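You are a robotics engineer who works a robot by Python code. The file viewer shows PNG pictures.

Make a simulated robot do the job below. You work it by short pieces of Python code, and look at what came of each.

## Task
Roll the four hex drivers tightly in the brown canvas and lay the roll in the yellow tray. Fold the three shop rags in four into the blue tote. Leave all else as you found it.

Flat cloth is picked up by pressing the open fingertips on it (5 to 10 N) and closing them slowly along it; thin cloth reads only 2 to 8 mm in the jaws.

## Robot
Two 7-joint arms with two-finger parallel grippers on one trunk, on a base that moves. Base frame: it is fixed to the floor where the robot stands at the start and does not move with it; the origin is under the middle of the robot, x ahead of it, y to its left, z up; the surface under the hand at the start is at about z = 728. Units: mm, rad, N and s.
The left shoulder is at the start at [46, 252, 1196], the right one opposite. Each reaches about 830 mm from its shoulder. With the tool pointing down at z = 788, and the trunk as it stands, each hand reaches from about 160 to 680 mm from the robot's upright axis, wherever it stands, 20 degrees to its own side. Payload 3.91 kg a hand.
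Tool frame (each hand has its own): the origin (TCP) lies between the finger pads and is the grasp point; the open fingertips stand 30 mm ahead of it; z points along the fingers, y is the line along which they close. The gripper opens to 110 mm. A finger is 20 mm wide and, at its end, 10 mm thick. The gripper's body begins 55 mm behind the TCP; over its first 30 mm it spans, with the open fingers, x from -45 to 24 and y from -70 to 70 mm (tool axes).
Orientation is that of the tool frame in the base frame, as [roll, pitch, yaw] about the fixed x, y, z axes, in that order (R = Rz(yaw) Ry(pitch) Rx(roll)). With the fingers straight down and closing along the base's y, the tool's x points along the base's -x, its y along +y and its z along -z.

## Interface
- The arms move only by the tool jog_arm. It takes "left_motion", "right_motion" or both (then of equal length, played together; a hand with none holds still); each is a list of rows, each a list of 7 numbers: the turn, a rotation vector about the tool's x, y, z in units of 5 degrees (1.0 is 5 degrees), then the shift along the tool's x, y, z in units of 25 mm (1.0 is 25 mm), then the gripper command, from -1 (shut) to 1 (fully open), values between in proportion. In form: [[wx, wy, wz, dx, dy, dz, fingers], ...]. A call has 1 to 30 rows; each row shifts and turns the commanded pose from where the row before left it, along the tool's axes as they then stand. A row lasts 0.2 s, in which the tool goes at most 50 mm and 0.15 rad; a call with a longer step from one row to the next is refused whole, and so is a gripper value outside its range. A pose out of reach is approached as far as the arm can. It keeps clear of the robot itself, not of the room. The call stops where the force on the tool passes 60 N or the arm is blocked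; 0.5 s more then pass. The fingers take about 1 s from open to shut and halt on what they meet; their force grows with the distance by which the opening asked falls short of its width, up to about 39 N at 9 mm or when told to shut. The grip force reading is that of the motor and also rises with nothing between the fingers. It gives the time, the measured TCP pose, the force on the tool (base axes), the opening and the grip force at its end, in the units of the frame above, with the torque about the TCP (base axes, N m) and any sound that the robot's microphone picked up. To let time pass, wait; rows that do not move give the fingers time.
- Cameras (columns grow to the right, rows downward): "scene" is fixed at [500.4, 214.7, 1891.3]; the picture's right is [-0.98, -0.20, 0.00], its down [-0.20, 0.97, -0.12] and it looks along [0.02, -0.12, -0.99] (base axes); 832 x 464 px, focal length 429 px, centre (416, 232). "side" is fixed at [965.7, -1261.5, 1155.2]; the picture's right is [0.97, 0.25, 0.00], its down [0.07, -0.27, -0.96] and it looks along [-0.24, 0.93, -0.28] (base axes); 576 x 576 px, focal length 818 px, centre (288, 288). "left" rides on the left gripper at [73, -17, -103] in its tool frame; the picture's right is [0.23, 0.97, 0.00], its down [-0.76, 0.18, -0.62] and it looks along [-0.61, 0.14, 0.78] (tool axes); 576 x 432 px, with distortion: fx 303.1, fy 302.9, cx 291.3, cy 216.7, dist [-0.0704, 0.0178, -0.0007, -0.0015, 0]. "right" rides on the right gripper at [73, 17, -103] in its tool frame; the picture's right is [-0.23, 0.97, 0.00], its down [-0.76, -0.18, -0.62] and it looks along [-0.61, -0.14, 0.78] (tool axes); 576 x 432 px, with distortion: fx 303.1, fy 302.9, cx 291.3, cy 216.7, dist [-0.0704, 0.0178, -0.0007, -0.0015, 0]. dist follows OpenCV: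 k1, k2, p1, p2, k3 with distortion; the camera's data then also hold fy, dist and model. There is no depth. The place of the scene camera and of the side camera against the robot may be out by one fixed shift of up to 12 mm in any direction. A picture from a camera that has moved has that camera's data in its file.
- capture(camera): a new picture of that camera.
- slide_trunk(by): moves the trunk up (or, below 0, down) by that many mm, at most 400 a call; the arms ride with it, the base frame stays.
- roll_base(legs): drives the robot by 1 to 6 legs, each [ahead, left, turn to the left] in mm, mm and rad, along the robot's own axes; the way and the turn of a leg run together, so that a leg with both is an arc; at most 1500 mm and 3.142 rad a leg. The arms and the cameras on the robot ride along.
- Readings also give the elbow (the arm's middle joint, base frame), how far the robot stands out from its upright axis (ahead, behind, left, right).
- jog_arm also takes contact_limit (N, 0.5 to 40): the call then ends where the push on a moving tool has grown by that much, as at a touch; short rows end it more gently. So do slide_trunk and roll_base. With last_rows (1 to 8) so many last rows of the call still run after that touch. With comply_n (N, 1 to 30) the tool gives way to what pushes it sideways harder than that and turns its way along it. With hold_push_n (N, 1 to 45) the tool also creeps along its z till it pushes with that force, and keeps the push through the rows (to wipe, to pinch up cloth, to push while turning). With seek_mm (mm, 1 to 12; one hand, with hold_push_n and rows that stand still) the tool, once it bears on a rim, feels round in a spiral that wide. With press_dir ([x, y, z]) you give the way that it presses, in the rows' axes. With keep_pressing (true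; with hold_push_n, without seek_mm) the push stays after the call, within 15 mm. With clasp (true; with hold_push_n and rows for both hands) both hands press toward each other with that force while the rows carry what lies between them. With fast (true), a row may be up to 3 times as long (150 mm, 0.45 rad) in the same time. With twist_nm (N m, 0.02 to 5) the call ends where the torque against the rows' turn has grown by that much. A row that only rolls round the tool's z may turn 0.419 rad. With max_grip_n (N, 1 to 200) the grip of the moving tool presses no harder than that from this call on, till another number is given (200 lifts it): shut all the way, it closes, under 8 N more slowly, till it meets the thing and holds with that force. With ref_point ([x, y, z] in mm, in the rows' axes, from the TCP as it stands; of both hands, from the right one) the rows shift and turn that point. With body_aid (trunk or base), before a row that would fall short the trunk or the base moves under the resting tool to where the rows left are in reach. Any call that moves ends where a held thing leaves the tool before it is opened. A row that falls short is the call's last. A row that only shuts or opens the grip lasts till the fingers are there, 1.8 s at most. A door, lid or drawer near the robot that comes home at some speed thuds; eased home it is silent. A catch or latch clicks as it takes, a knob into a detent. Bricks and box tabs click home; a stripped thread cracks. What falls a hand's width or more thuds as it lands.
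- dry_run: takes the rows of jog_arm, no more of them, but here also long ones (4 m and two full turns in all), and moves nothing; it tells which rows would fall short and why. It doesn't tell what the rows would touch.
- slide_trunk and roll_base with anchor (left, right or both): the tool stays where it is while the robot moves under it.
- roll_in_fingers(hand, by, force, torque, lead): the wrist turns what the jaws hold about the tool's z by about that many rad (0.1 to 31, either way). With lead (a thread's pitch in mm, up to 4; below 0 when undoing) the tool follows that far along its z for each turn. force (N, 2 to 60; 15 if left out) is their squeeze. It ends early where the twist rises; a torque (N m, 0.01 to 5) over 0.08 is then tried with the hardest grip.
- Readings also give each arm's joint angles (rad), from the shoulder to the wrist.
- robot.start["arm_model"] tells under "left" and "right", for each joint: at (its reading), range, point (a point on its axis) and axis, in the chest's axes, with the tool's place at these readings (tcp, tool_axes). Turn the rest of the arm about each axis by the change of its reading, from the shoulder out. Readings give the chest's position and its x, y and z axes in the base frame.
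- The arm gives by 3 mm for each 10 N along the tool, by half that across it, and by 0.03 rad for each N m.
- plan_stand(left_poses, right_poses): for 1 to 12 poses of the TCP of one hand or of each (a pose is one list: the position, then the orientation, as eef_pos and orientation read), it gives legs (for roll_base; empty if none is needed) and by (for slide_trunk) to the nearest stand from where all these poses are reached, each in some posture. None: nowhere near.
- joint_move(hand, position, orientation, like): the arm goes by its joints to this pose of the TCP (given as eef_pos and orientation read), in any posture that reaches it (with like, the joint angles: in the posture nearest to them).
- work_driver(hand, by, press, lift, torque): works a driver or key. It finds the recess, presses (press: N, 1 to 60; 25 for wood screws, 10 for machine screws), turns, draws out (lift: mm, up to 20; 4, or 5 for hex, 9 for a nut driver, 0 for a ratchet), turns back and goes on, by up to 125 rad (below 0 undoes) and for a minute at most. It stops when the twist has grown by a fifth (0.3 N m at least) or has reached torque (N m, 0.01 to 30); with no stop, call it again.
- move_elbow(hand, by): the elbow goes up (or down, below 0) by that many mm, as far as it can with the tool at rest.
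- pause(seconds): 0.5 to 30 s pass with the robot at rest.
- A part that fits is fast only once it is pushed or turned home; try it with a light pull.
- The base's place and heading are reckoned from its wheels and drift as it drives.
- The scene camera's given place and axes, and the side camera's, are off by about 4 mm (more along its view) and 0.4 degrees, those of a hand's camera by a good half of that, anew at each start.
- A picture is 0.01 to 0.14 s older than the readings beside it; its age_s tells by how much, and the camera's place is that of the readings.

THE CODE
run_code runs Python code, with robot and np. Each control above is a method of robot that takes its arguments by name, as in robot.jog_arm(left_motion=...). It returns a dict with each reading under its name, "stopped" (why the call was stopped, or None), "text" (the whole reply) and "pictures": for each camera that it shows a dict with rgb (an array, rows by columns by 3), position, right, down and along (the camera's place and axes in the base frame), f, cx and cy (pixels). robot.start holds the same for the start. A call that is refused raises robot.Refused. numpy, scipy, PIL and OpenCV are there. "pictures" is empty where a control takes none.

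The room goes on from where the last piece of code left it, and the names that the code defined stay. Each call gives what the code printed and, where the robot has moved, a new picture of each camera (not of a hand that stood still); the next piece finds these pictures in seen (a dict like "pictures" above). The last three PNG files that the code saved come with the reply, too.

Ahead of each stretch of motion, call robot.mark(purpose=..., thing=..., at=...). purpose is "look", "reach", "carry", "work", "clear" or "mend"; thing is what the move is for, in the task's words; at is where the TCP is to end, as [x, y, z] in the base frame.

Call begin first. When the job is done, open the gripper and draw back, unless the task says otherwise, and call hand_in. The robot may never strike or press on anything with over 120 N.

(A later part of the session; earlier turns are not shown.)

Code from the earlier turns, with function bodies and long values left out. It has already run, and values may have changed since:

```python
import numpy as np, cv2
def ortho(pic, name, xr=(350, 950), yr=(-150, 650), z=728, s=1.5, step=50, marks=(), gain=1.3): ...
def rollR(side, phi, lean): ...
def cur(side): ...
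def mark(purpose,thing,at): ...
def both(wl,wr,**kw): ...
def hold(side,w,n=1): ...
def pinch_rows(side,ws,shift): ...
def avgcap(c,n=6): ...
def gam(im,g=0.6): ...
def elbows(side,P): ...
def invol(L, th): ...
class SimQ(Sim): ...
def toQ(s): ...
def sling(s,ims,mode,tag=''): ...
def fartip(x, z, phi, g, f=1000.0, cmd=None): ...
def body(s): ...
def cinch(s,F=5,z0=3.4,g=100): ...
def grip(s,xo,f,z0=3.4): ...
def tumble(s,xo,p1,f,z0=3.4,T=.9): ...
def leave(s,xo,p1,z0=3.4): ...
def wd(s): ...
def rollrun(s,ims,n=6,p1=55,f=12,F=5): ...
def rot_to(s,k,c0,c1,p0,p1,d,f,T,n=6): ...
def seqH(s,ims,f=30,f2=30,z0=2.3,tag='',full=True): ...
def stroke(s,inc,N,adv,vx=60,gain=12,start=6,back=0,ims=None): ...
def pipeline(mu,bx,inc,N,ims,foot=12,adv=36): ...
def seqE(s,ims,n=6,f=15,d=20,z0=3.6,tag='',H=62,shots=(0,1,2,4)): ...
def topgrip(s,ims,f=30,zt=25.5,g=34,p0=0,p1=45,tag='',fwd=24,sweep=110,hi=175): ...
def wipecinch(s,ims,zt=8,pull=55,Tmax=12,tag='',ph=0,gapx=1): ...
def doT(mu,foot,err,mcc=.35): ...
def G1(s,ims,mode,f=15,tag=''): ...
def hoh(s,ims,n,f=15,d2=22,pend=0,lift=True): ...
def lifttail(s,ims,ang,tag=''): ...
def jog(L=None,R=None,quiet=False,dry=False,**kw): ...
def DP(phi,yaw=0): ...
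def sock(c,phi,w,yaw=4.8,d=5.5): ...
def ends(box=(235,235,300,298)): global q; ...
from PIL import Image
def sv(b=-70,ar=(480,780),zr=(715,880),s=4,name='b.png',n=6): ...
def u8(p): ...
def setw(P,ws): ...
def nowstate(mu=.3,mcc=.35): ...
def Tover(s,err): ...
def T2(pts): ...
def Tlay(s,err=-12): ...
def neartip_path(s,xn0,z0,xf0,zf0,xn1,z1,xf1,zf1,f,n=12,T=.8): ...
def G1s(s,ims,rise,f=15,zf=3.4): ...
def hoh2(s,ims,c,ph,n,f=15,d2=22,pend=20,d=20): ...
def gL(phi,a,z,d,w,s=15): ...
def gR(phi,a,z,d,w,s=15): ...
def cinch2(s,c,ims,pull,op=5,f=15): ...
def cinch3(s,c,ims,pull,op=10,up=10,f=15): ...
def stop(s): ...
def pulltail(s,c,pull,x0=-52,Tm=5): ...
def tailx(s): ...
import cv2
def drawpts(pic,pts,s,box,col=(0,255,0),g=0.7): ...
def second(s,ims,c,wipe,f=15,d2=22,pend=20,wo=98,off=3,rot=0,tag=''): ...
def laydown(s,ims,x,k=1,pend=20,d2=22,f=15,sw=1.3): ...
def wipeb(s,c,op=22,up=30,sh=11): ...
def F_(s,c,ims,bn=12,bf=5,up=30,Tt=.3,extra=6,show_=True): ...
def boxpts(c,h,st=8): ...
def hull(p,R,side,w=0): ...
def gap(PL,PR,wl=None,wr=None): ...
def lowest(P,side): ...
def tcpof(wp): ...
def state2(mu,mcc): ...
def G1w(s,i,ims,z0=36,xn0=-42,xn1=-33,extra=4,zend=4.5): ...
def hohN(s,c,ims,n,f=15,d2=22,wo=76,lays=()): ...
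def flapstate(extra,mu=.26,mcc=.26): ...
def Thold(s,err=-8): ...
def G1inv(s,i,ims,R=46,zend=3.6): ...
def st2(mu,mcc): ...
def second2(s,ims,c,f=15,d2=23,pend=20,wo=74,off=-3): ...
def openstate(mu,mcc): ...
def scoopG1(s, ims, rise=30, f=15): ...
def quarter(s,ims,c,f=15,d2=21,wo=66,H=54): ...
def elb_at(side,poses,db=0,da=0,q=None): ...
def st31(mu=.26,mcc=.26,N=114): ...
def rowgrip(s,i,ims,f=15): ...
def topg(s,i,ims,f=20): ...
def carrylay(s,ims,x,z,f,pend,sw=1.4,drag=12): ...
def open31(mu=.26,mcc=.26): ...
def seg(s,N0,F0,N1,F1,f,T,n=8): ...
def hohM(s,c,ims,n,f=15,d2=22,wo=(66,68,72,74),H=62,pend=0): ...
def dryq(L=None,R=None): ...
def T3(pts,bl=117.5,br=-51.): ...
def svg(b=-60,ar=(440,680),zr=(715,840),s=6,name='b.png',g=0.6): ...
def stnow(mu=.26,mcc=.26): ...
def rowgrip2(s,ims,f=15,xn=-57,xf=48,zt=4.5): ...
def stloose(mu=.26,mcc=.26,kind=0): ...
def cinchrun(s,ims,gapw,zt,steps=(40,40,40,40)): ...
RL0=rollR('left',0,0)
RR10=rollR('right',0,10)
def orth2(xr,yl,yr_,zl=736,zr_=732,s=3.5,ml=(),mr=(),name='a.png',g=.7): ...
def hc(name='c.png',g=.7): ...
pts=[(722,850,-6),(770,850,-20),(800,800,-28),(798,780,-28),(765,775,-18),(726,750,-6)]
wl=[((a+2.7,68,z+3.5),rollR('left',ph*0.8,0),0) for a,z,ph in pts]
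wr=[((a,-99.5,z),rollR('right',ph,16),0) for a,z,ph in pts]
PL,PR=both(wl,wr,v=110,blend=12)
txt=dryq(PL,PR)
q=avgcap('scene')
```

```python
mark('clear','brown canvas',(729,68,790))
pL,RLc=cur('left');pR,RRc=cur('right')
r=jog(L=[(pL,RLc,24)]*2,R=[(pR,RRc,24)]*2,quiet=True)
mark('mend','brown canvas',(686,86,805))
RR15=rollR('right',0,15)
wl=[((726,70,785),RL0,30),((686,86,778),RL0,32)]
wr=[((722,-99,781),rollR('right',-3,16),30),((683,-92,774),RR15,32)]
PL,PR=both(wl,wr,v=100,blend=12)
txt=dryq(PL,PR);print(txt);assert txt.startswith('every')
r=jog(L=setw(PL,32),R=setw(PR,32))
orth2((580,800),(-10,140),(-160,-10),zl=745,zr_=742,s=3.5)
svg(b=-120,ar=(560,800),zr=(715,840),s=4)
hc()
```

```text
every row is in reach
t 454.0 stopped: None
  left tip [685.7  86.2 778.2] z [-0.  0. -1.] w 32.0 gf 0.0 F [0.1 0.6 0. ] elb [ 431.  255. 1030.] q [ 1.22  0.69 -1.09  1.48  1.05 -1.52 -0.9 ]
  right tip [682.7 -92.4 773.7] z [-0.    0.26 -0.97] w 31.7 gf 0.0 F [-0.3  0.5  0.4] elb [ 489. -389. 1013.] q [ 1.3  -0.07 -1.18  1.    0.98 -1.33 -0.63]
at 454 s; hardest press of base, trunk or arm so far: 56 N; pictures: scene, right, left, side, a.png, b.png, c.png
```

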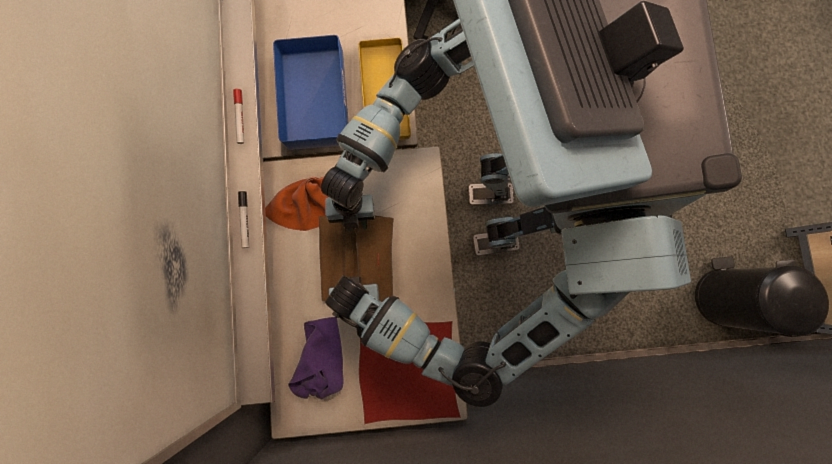

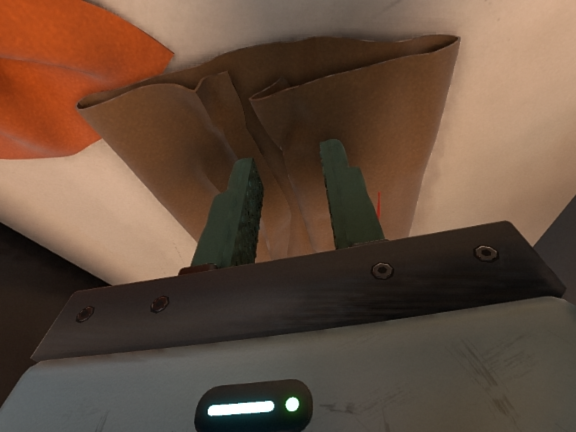

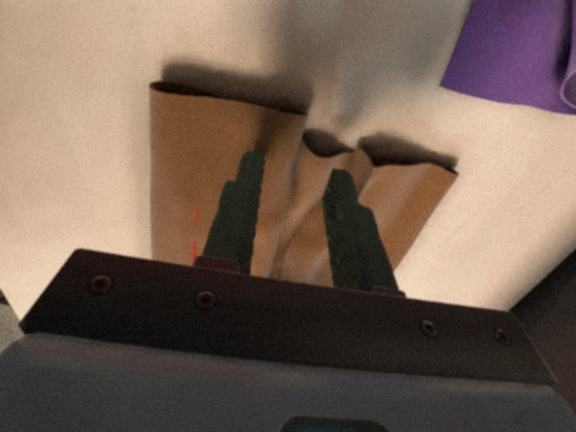

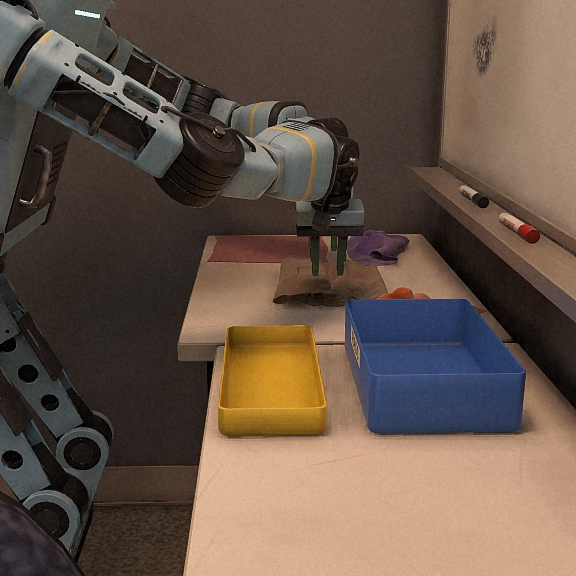

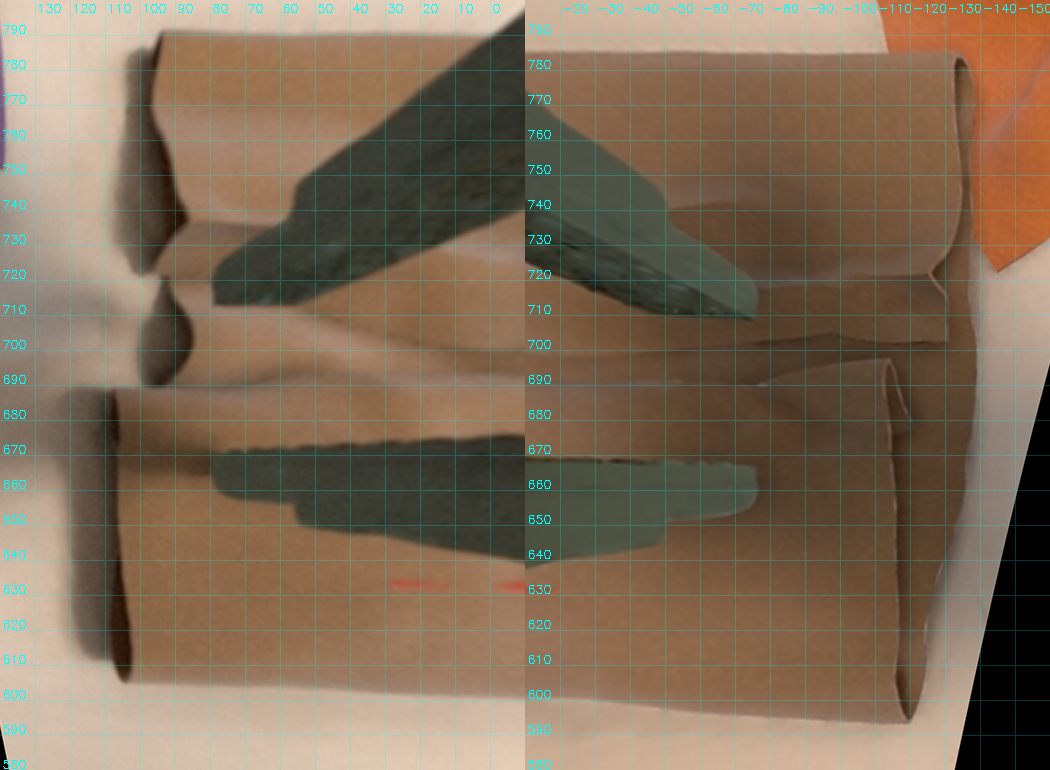

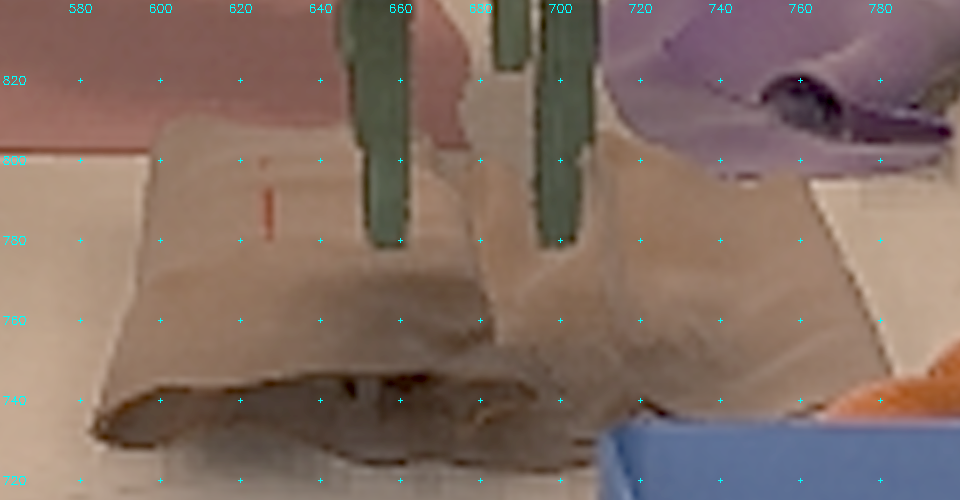

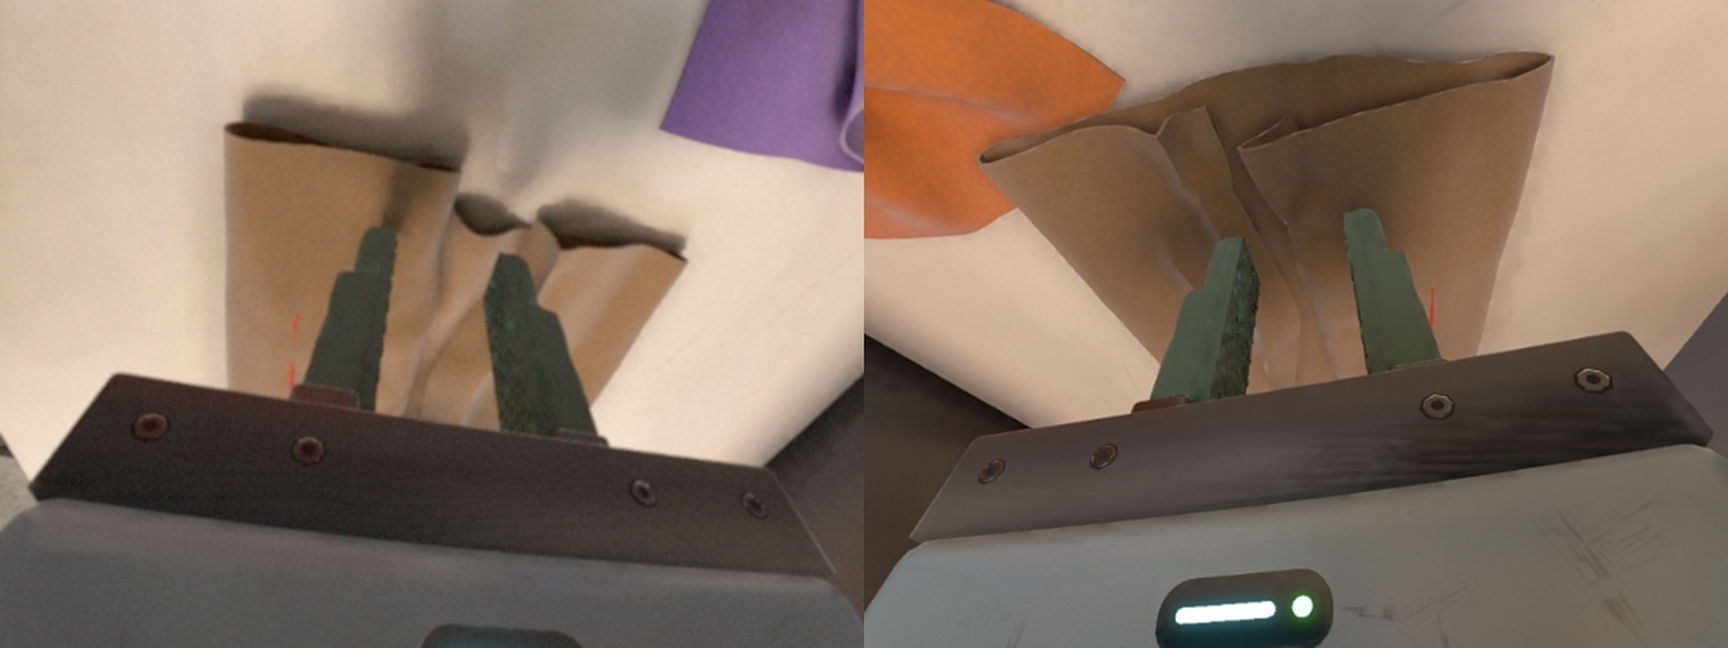

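```python
mark('mend','brown canvas',(683,99,770))
PL,PR=both([((683,99,755),RL0,30)],[((684,-97,752),RR15,30)],v=80)
r=jog(L=setw(PL,30),R=setw(PR,30),quiet=True)
PL,PR=both([((683,99,739),RL0,30)],[((684,-97,734.5),RR15,30)],v=25)
r=jog(L=setw(PL,30),R=setw(PR,30),contact_limit=4)
if not r['stopped']:
    r=jog(L=pinch_rows('left',[20,10,0],0),R=pinch_rows('right',[20,10,0],0))
hc()
```

```text
t 456.4 stopped: None
  left tip [683.   99.2 739.1] z [ 0.  0. -1.] w 29.1 gf 0.0 F [0.6 0.6 0.4] elb [ 421.  254. 1018.] q [ 1.16  0.69 -1.1   1.41  1.02 -1.43 -0.95]
  right tip [683.7 -96.7 735.3] z [-0.    0.26 -0.97] w 31.7 gf 0.1 F [0.  0.8 0.7] elb [ 480. -378. 1004.] q [ 1.26 -0.1  -1.19  0.88  0.96 -1.26 -0.7 ]
t 462.5 stopped: None
  left tip [683.   99.2 739.3] z [ 0. -0. -1.] w 12.5 gf 38.9 F [0.5 0.3 0.6] elb [ 422.  255. 1018.] q [ 1.16  0.69 -1.1   1.41  1.02 -1.42 -0.96]
  right tip [683.6 -96.2 734.7] z [-0.    0.26 -0.97] w 2.9 gf 15.2 F [-0.3  0.8  0.3] elb [ 480. -378. 1004.] q [ 1.26 -0.11 -1.19  0.88  0.96 -1.25 -0.7 ]
at 463 s; hardest press of base, trunk or arm so far: 56 N; pictures: scene, right, left, side, c.png
```

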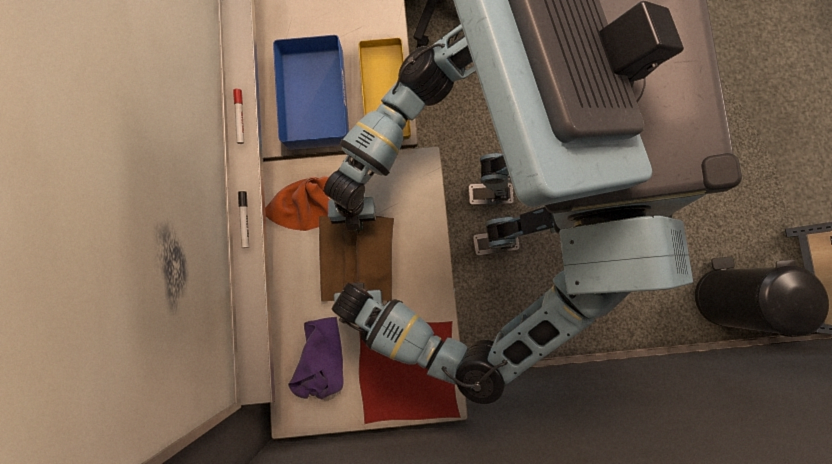

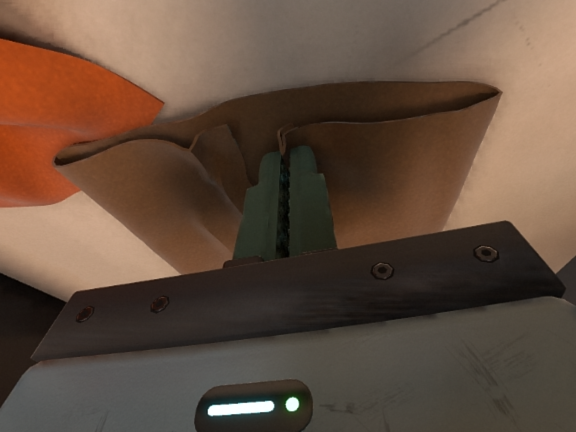

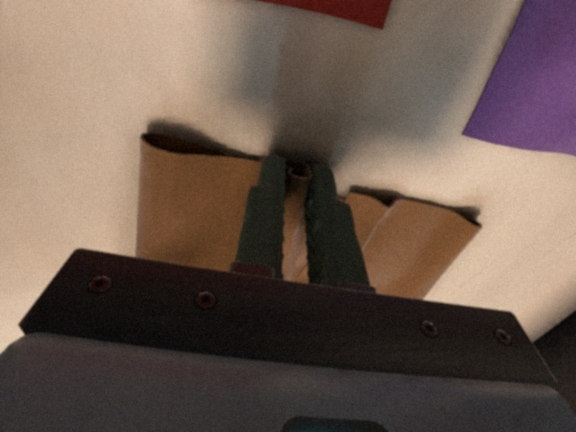

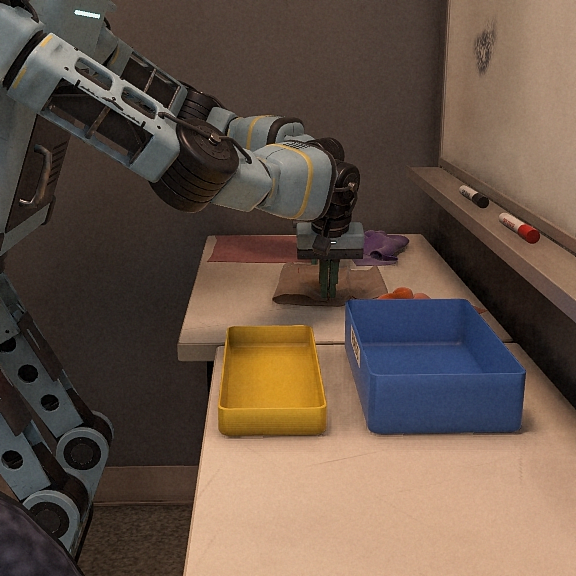

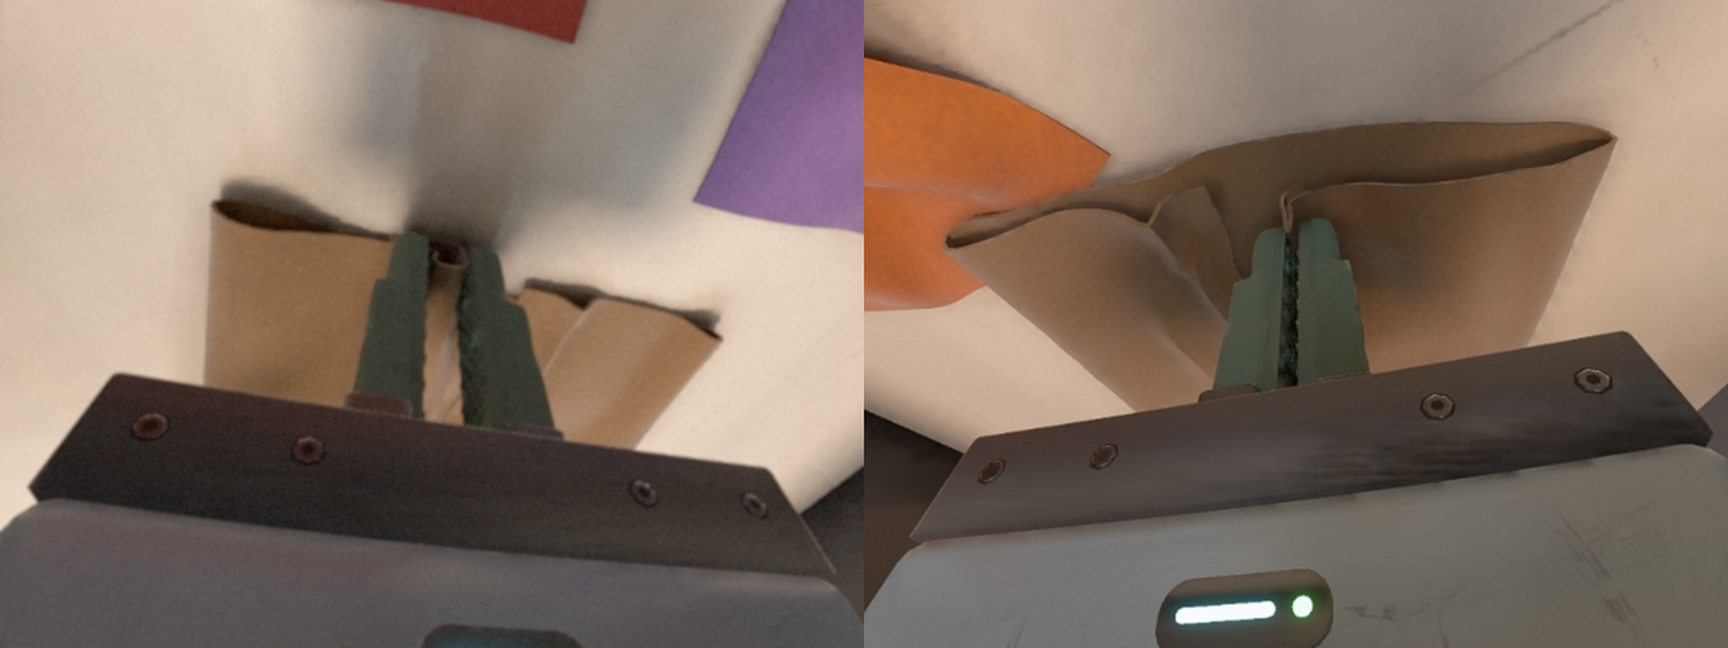

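```python
mark('mend','brown canvas',(683,97,781))
pL,RLc=cur('left')
P=[(pL,RLc,18),(pL,RLc,18),(pL+np.array([0,-1,6.]),RLc,18),(pL+np.array([0,-2,12.]),RLc,18),(pL+np.array([0,-2,12.]),RLc,0)]
r=jog(L=P)
l=avgcap('left',4);Image.fromarray(cv2.resize(gam(l['rgb'][60:300,140:460],.6),None,fx=3,fy=3,interpolation=cv2.INTER_CUBIC)).save('c.png')
```

```text
t 473.6 stopped: None
  left tip [682.6  97.2 751. ] z [ 0. -0. -1.] w 3.4 gf 4.4 F [0.4 0.1 0.4] elb [ 422.  257. 1022.] q [ 1.18  0.7  -1.09  1.44  1.03 -1.45 -0.94]
at 474 s; hardest press of base, trunk or arm so far: 56 N; pictures: scene, left, side, c.png
```

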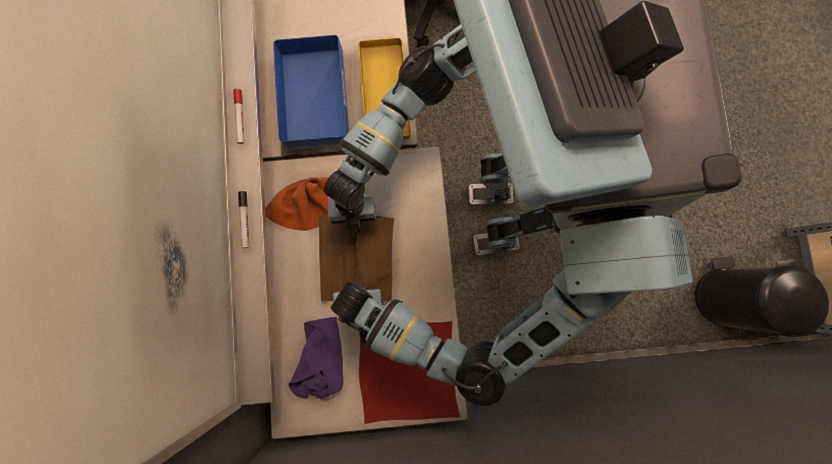

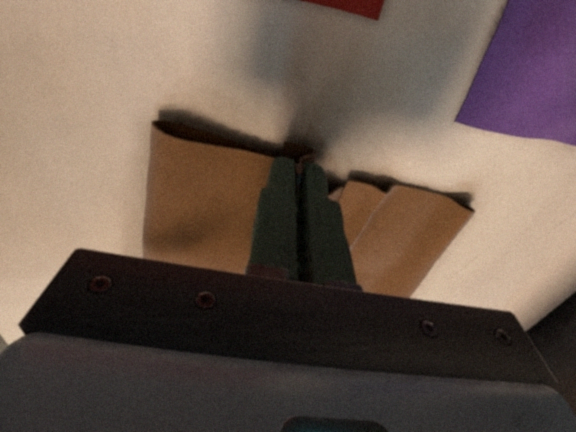

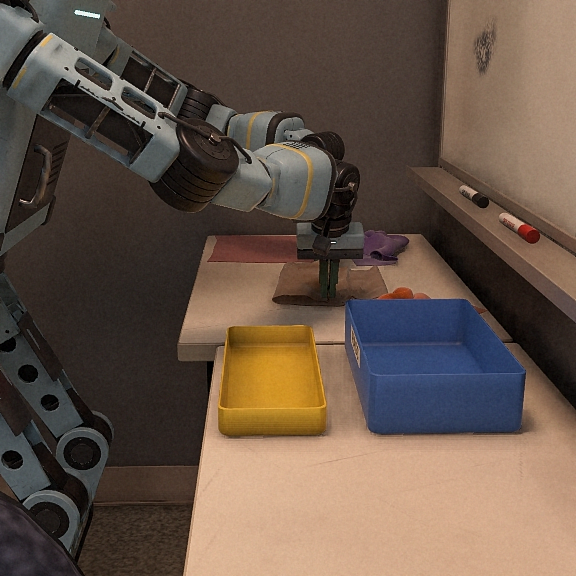

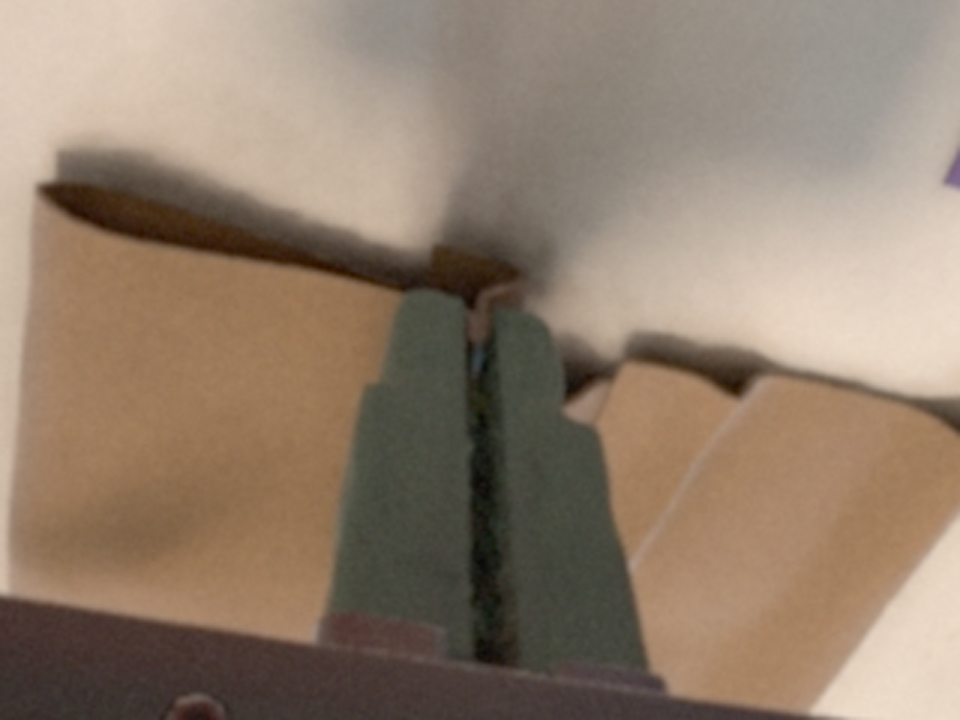

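```python
mark('mend','brown canvas',(625,96,860))
wl=[((678,97,785),RL0,0),((625,96,830),RL0,0)]
wr=[((678,-96,778),RR15,0),((622,-96,826),rollR('right',0,12),0)]
PL,PR=both(wl,wr,v=70,blend=15)
r=jog(L=hold('left',0,1)+PL,R=hold('right',0,1)+PR,max_grip_n=200)
svg(b=-100,ar=(540,800),zr=(715,860),s=4)
hc()
```

```text
t 476.3 stopped: None
  left tip [625.4  96.2 829.1] z [-0.01  0.   -1.  ] w 2.6 gf 39.0 F [ 0.6  0.4 -0.5] elb [ 397.  303. 1051.] q [ 1.19  0.87 -1.05  1.83  1.12 -1.61 -0.74]
  right tip [621.6 -96.4 826.1] z [-0.    0.21 -0.98] w 2.9 gf 14.7 F [-0.1  0.8  0.4] elb [ 491. -420. 1009.] q [ 1.3   0.02 -1.22  1.4   0.96 -1.54 -0.36]
at 477 s; hardest press of base, trunk or arm so far: 56 N; pictures: scene, right, left, side, b.png, c.png
```

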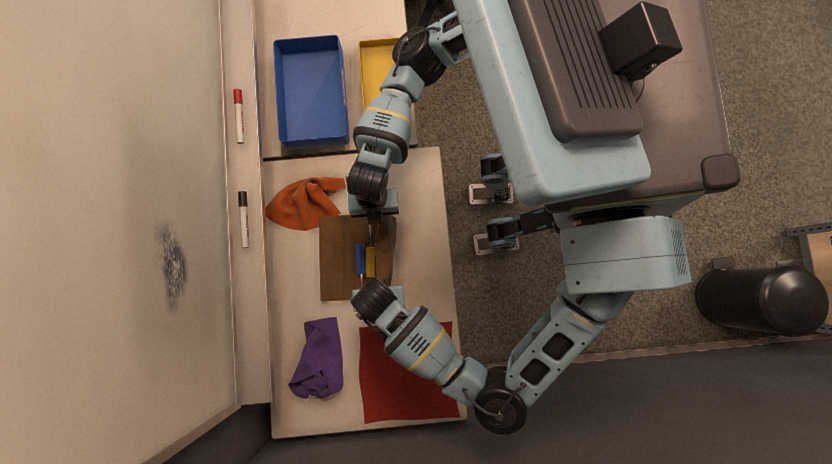

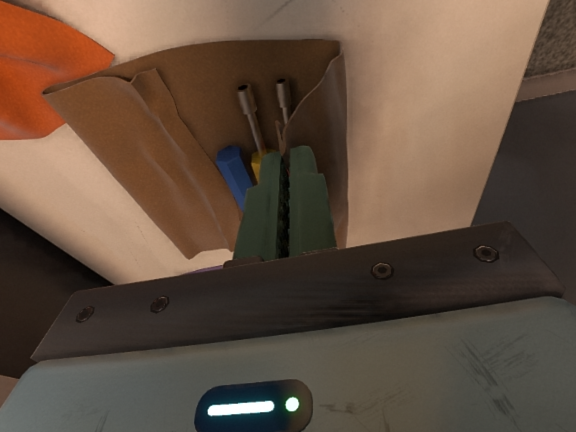

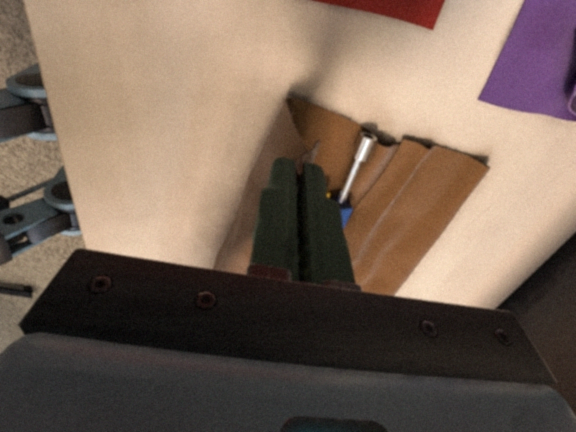

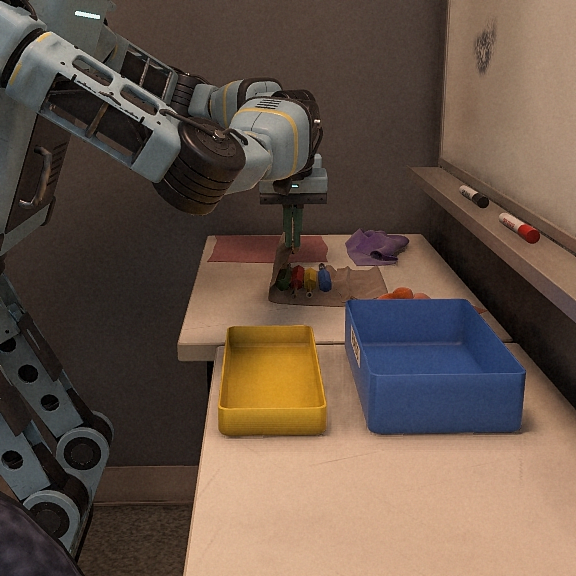

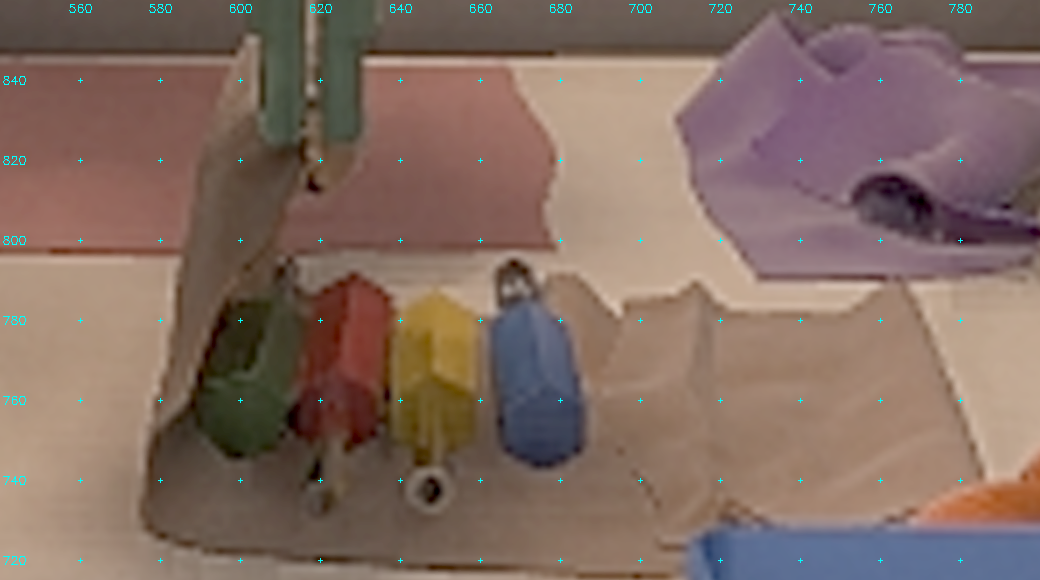

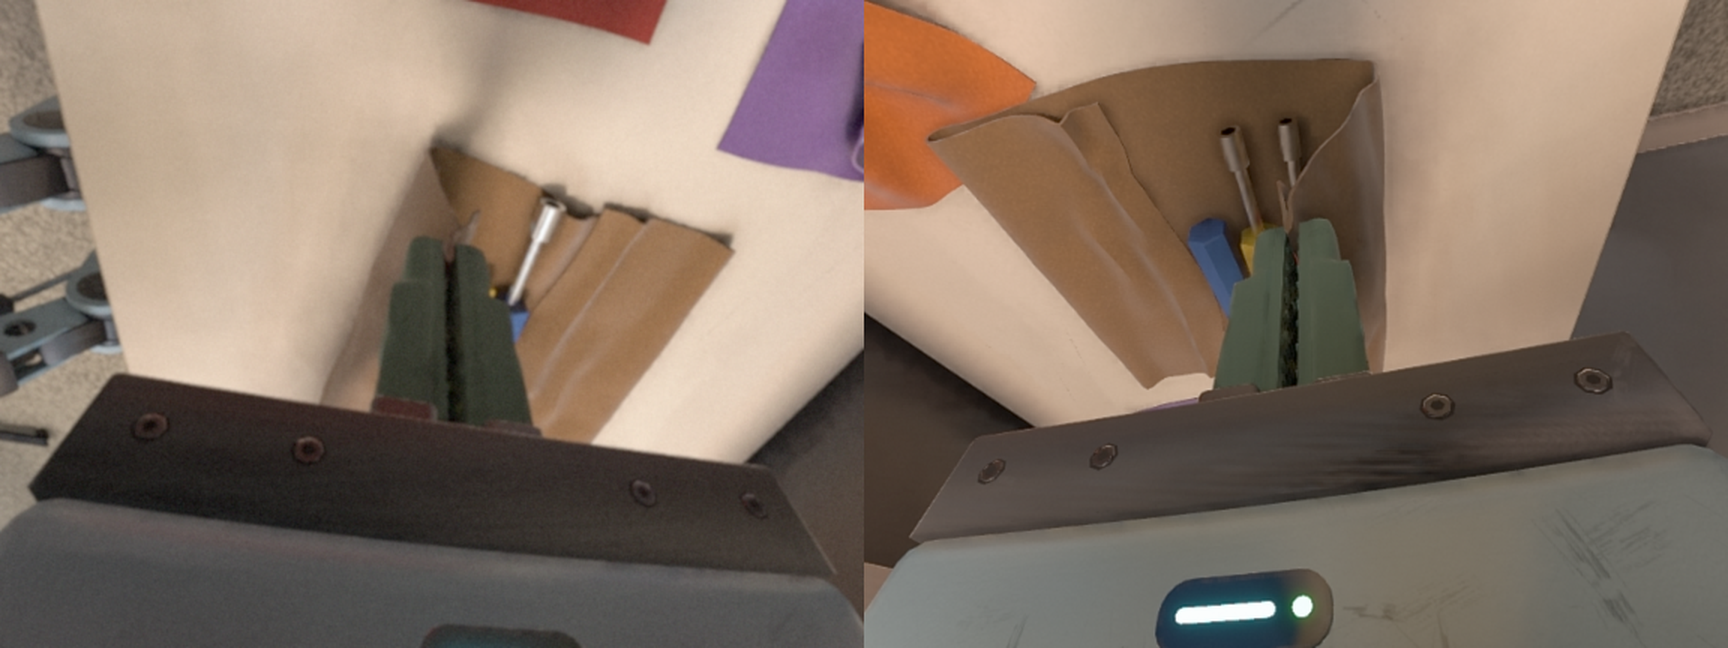

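```python
mark('mend','brown canvas',(490,94,772))
pts=[(560,828,5),(505,795,12),(478,748,15)]
wl=[((a+4,94,z+3.5),rollR('left',ph,0),0) for a,z,ph in pts]
wr=[((a,-97,z),rollR('right',ph,10),0) for a,z,ph in pts]
PL,PR=both(wl,wr,v=90,blend=15)
print(elbows('left',PL)[:,1].round());txt=dryq(PL,PR);print(txt);assert txt.startswith('every')
r=jog(L=PL,R=PR)
svg(b=-100,ar=(440,720),zr=(715,830),s=5)
q=avgcap('scene',8);q['rgb']=gam(q['rgb'],0.7);_=ortho(q,'a.png',xr=(440,800),yr=(-150,140),z=738,s=2.5,step=20,gain=1)
hc()
```

```text
[305. 310. 315. 319. 322. 324. 325. 326. 326. 325. 324. 323.]
every row is in reach
t 479.4 stopped: None
  left tip [483.2  93.1 751.6] z [-0.26 -0.   -0.97] w 2.6 gf 38.8 F [1.5 0.8 0.2] elb [ 342.  322. 1029.] q [ 0.95  0.97 -1.13  1.98  1.15 -1.57 -0.65]
  right tip [478.6 -97.  747.1] z [-0.25  0.17 -0.95] w 2.9 gf 14.7 F [0.2 0.6 0.7] elb [ 440. -430.  949.] q [ 1.07  0.05 -1.32  1.54  1.   -1.56 -0.21]
at 479 s; hardest press of base, trunk or arm so far: 56 N; pictures: scene, right, left, side, b.png, a.png, c.png
```

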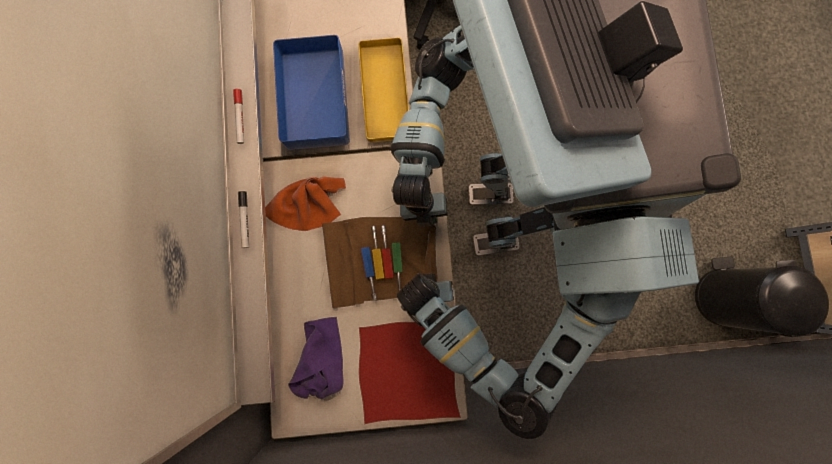

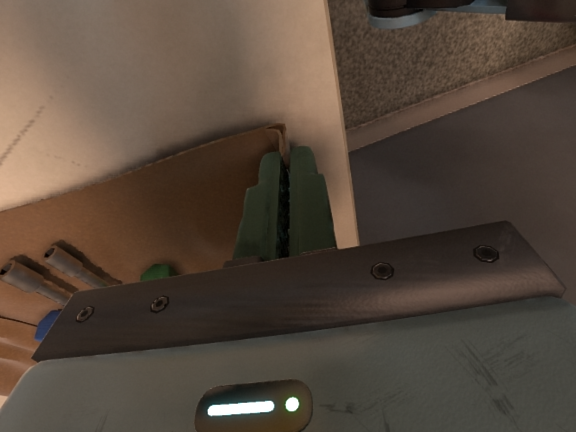

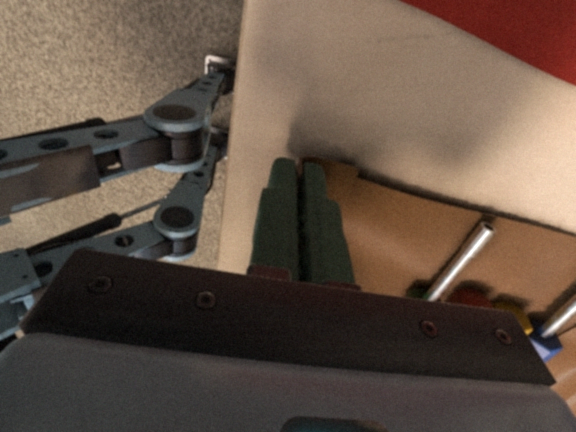

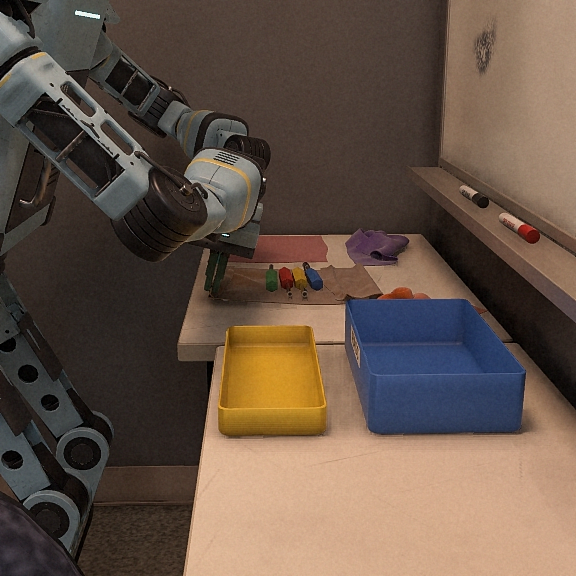

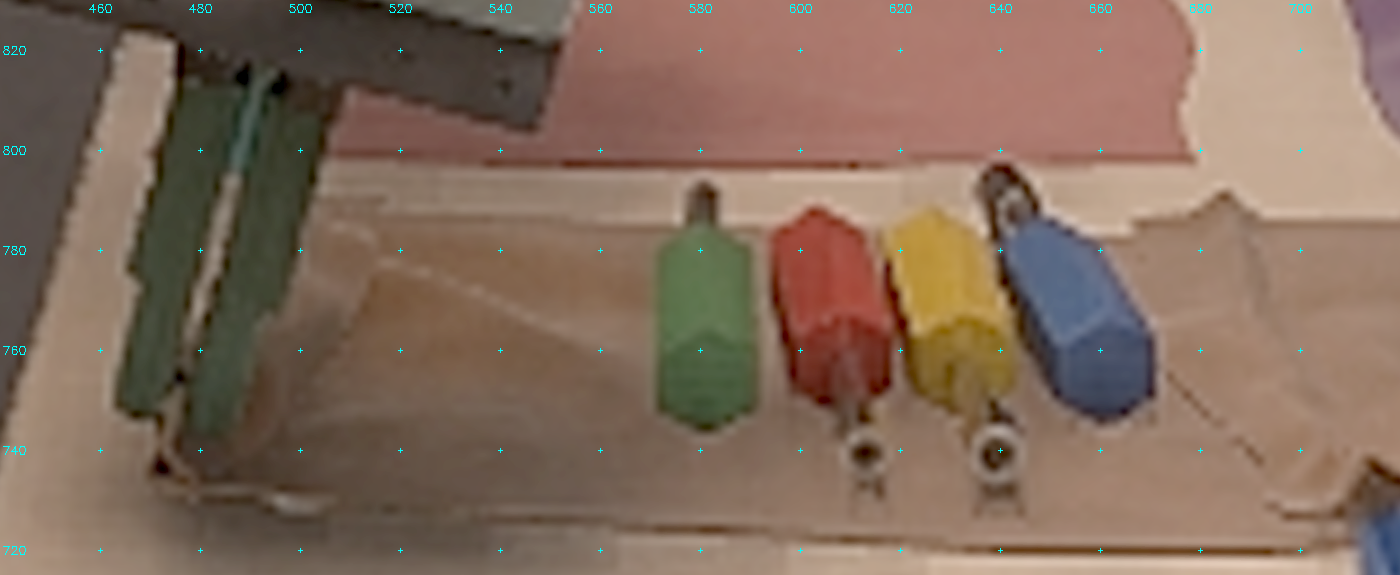

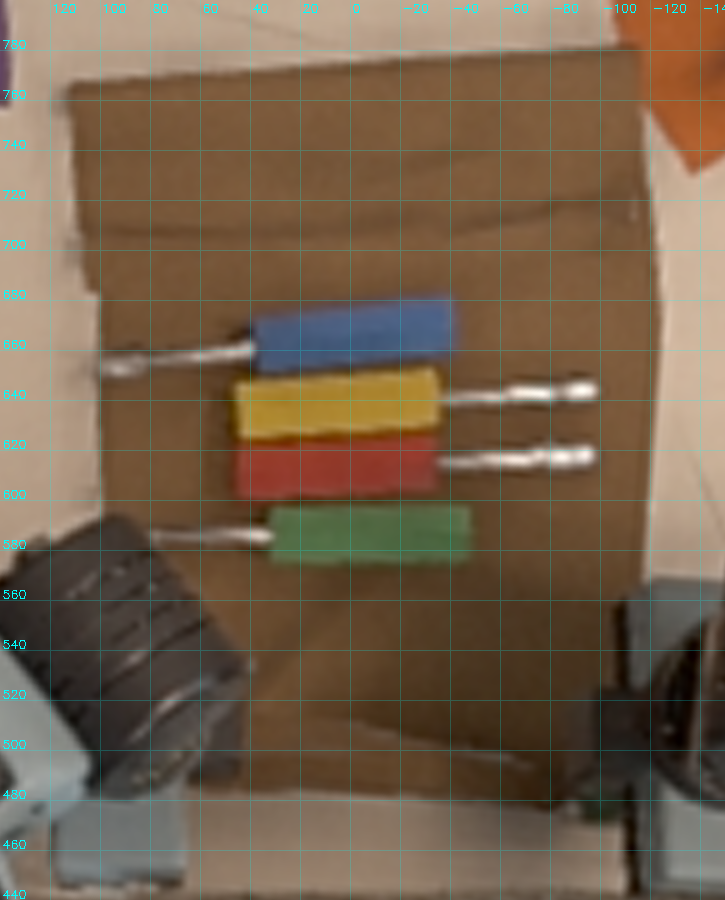

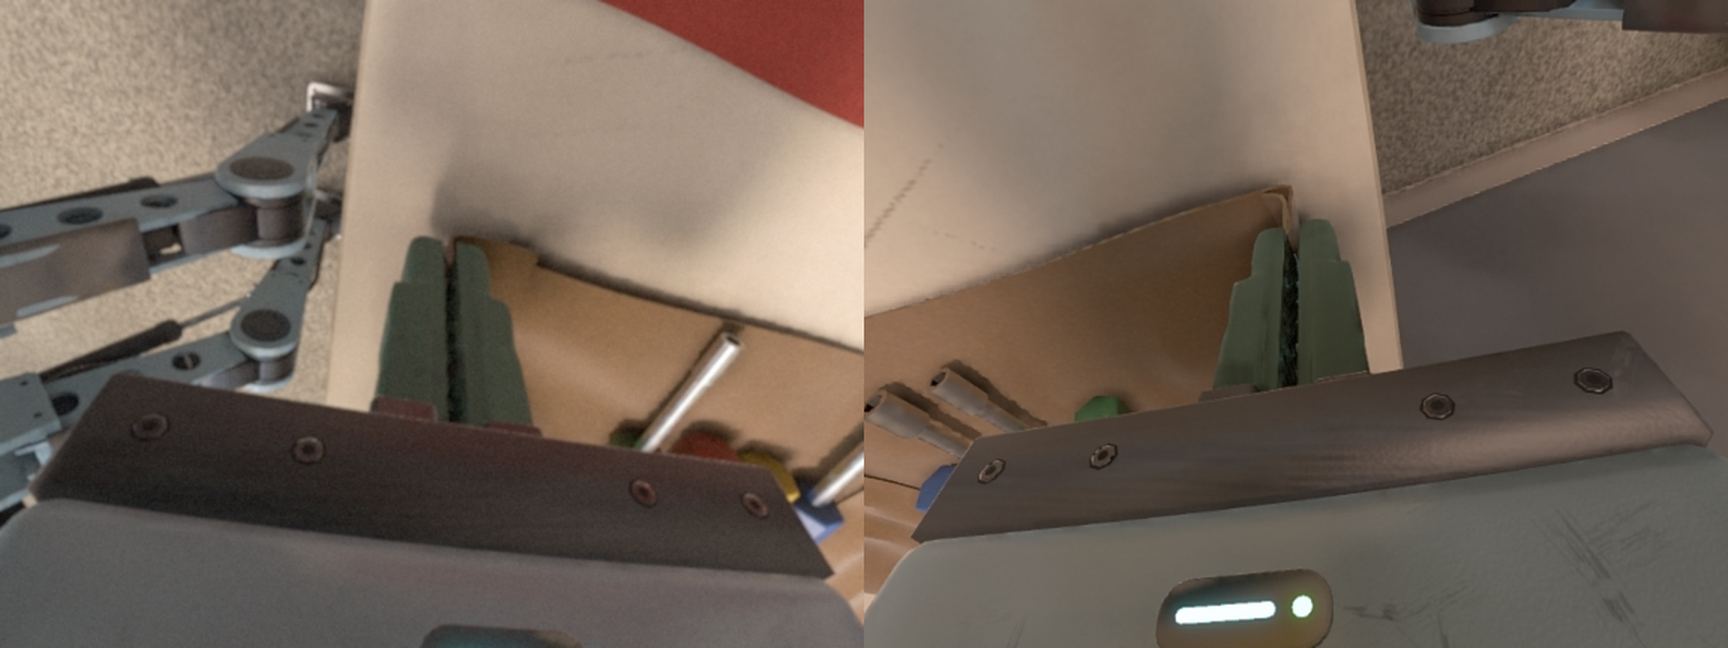

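```python
mark('clear','brown canvas',(500,85,810))
pL,RLc=cur('left');pR,RRc=cur('right')
wl=[((490,90,780),rollR('left',8,0),30)];wr=[((488,-95,776),rollR('right',8,10),30)]
PL,PR=both(wl,wr,v=70)
r=jog(L=[(pL,RLc,30)]*2+setw(PL,30),R=[(pR,RRc,30)]*2+setw(PR,30))
svg(b=-100,ar=(420,700),zr=(715,830),s=5)
q=avgcap('scene',8);q['rgb']=gam(q['rgb'],0.7);_=ortho(q,'a.png',xr=(420,720),yr=(-150,140),z=733,s=2.5,step=20,gain=1)
hc()
```

```text
t 481.4 stopped: None
  left tip [489.2  90.4 780.6] z [-0.14 -0.   -0.99] w 29.6 gf 0.1 F [ 0.6  1.  -0.2] elb [ 335.  335. 1043.] q [ 0.96  1.03 -1.1   2.12  1.1  -1.55 -0.58]
  right tip [487.3 -95.2 776.3] z [-0.14  0.18 -0.97] w 29.9 gf 0.1 F [-0.4  0.8  0.3] elb [ 449. -434.  957.] q [ 1.1   0.07 -1.33  1.66  0.92 -1.6  -0.13]
at 481 s; hardest press of base, trunk or arm so far: 56 N; pictures: scene, right, left, side, b.png, a.png, c.png
```

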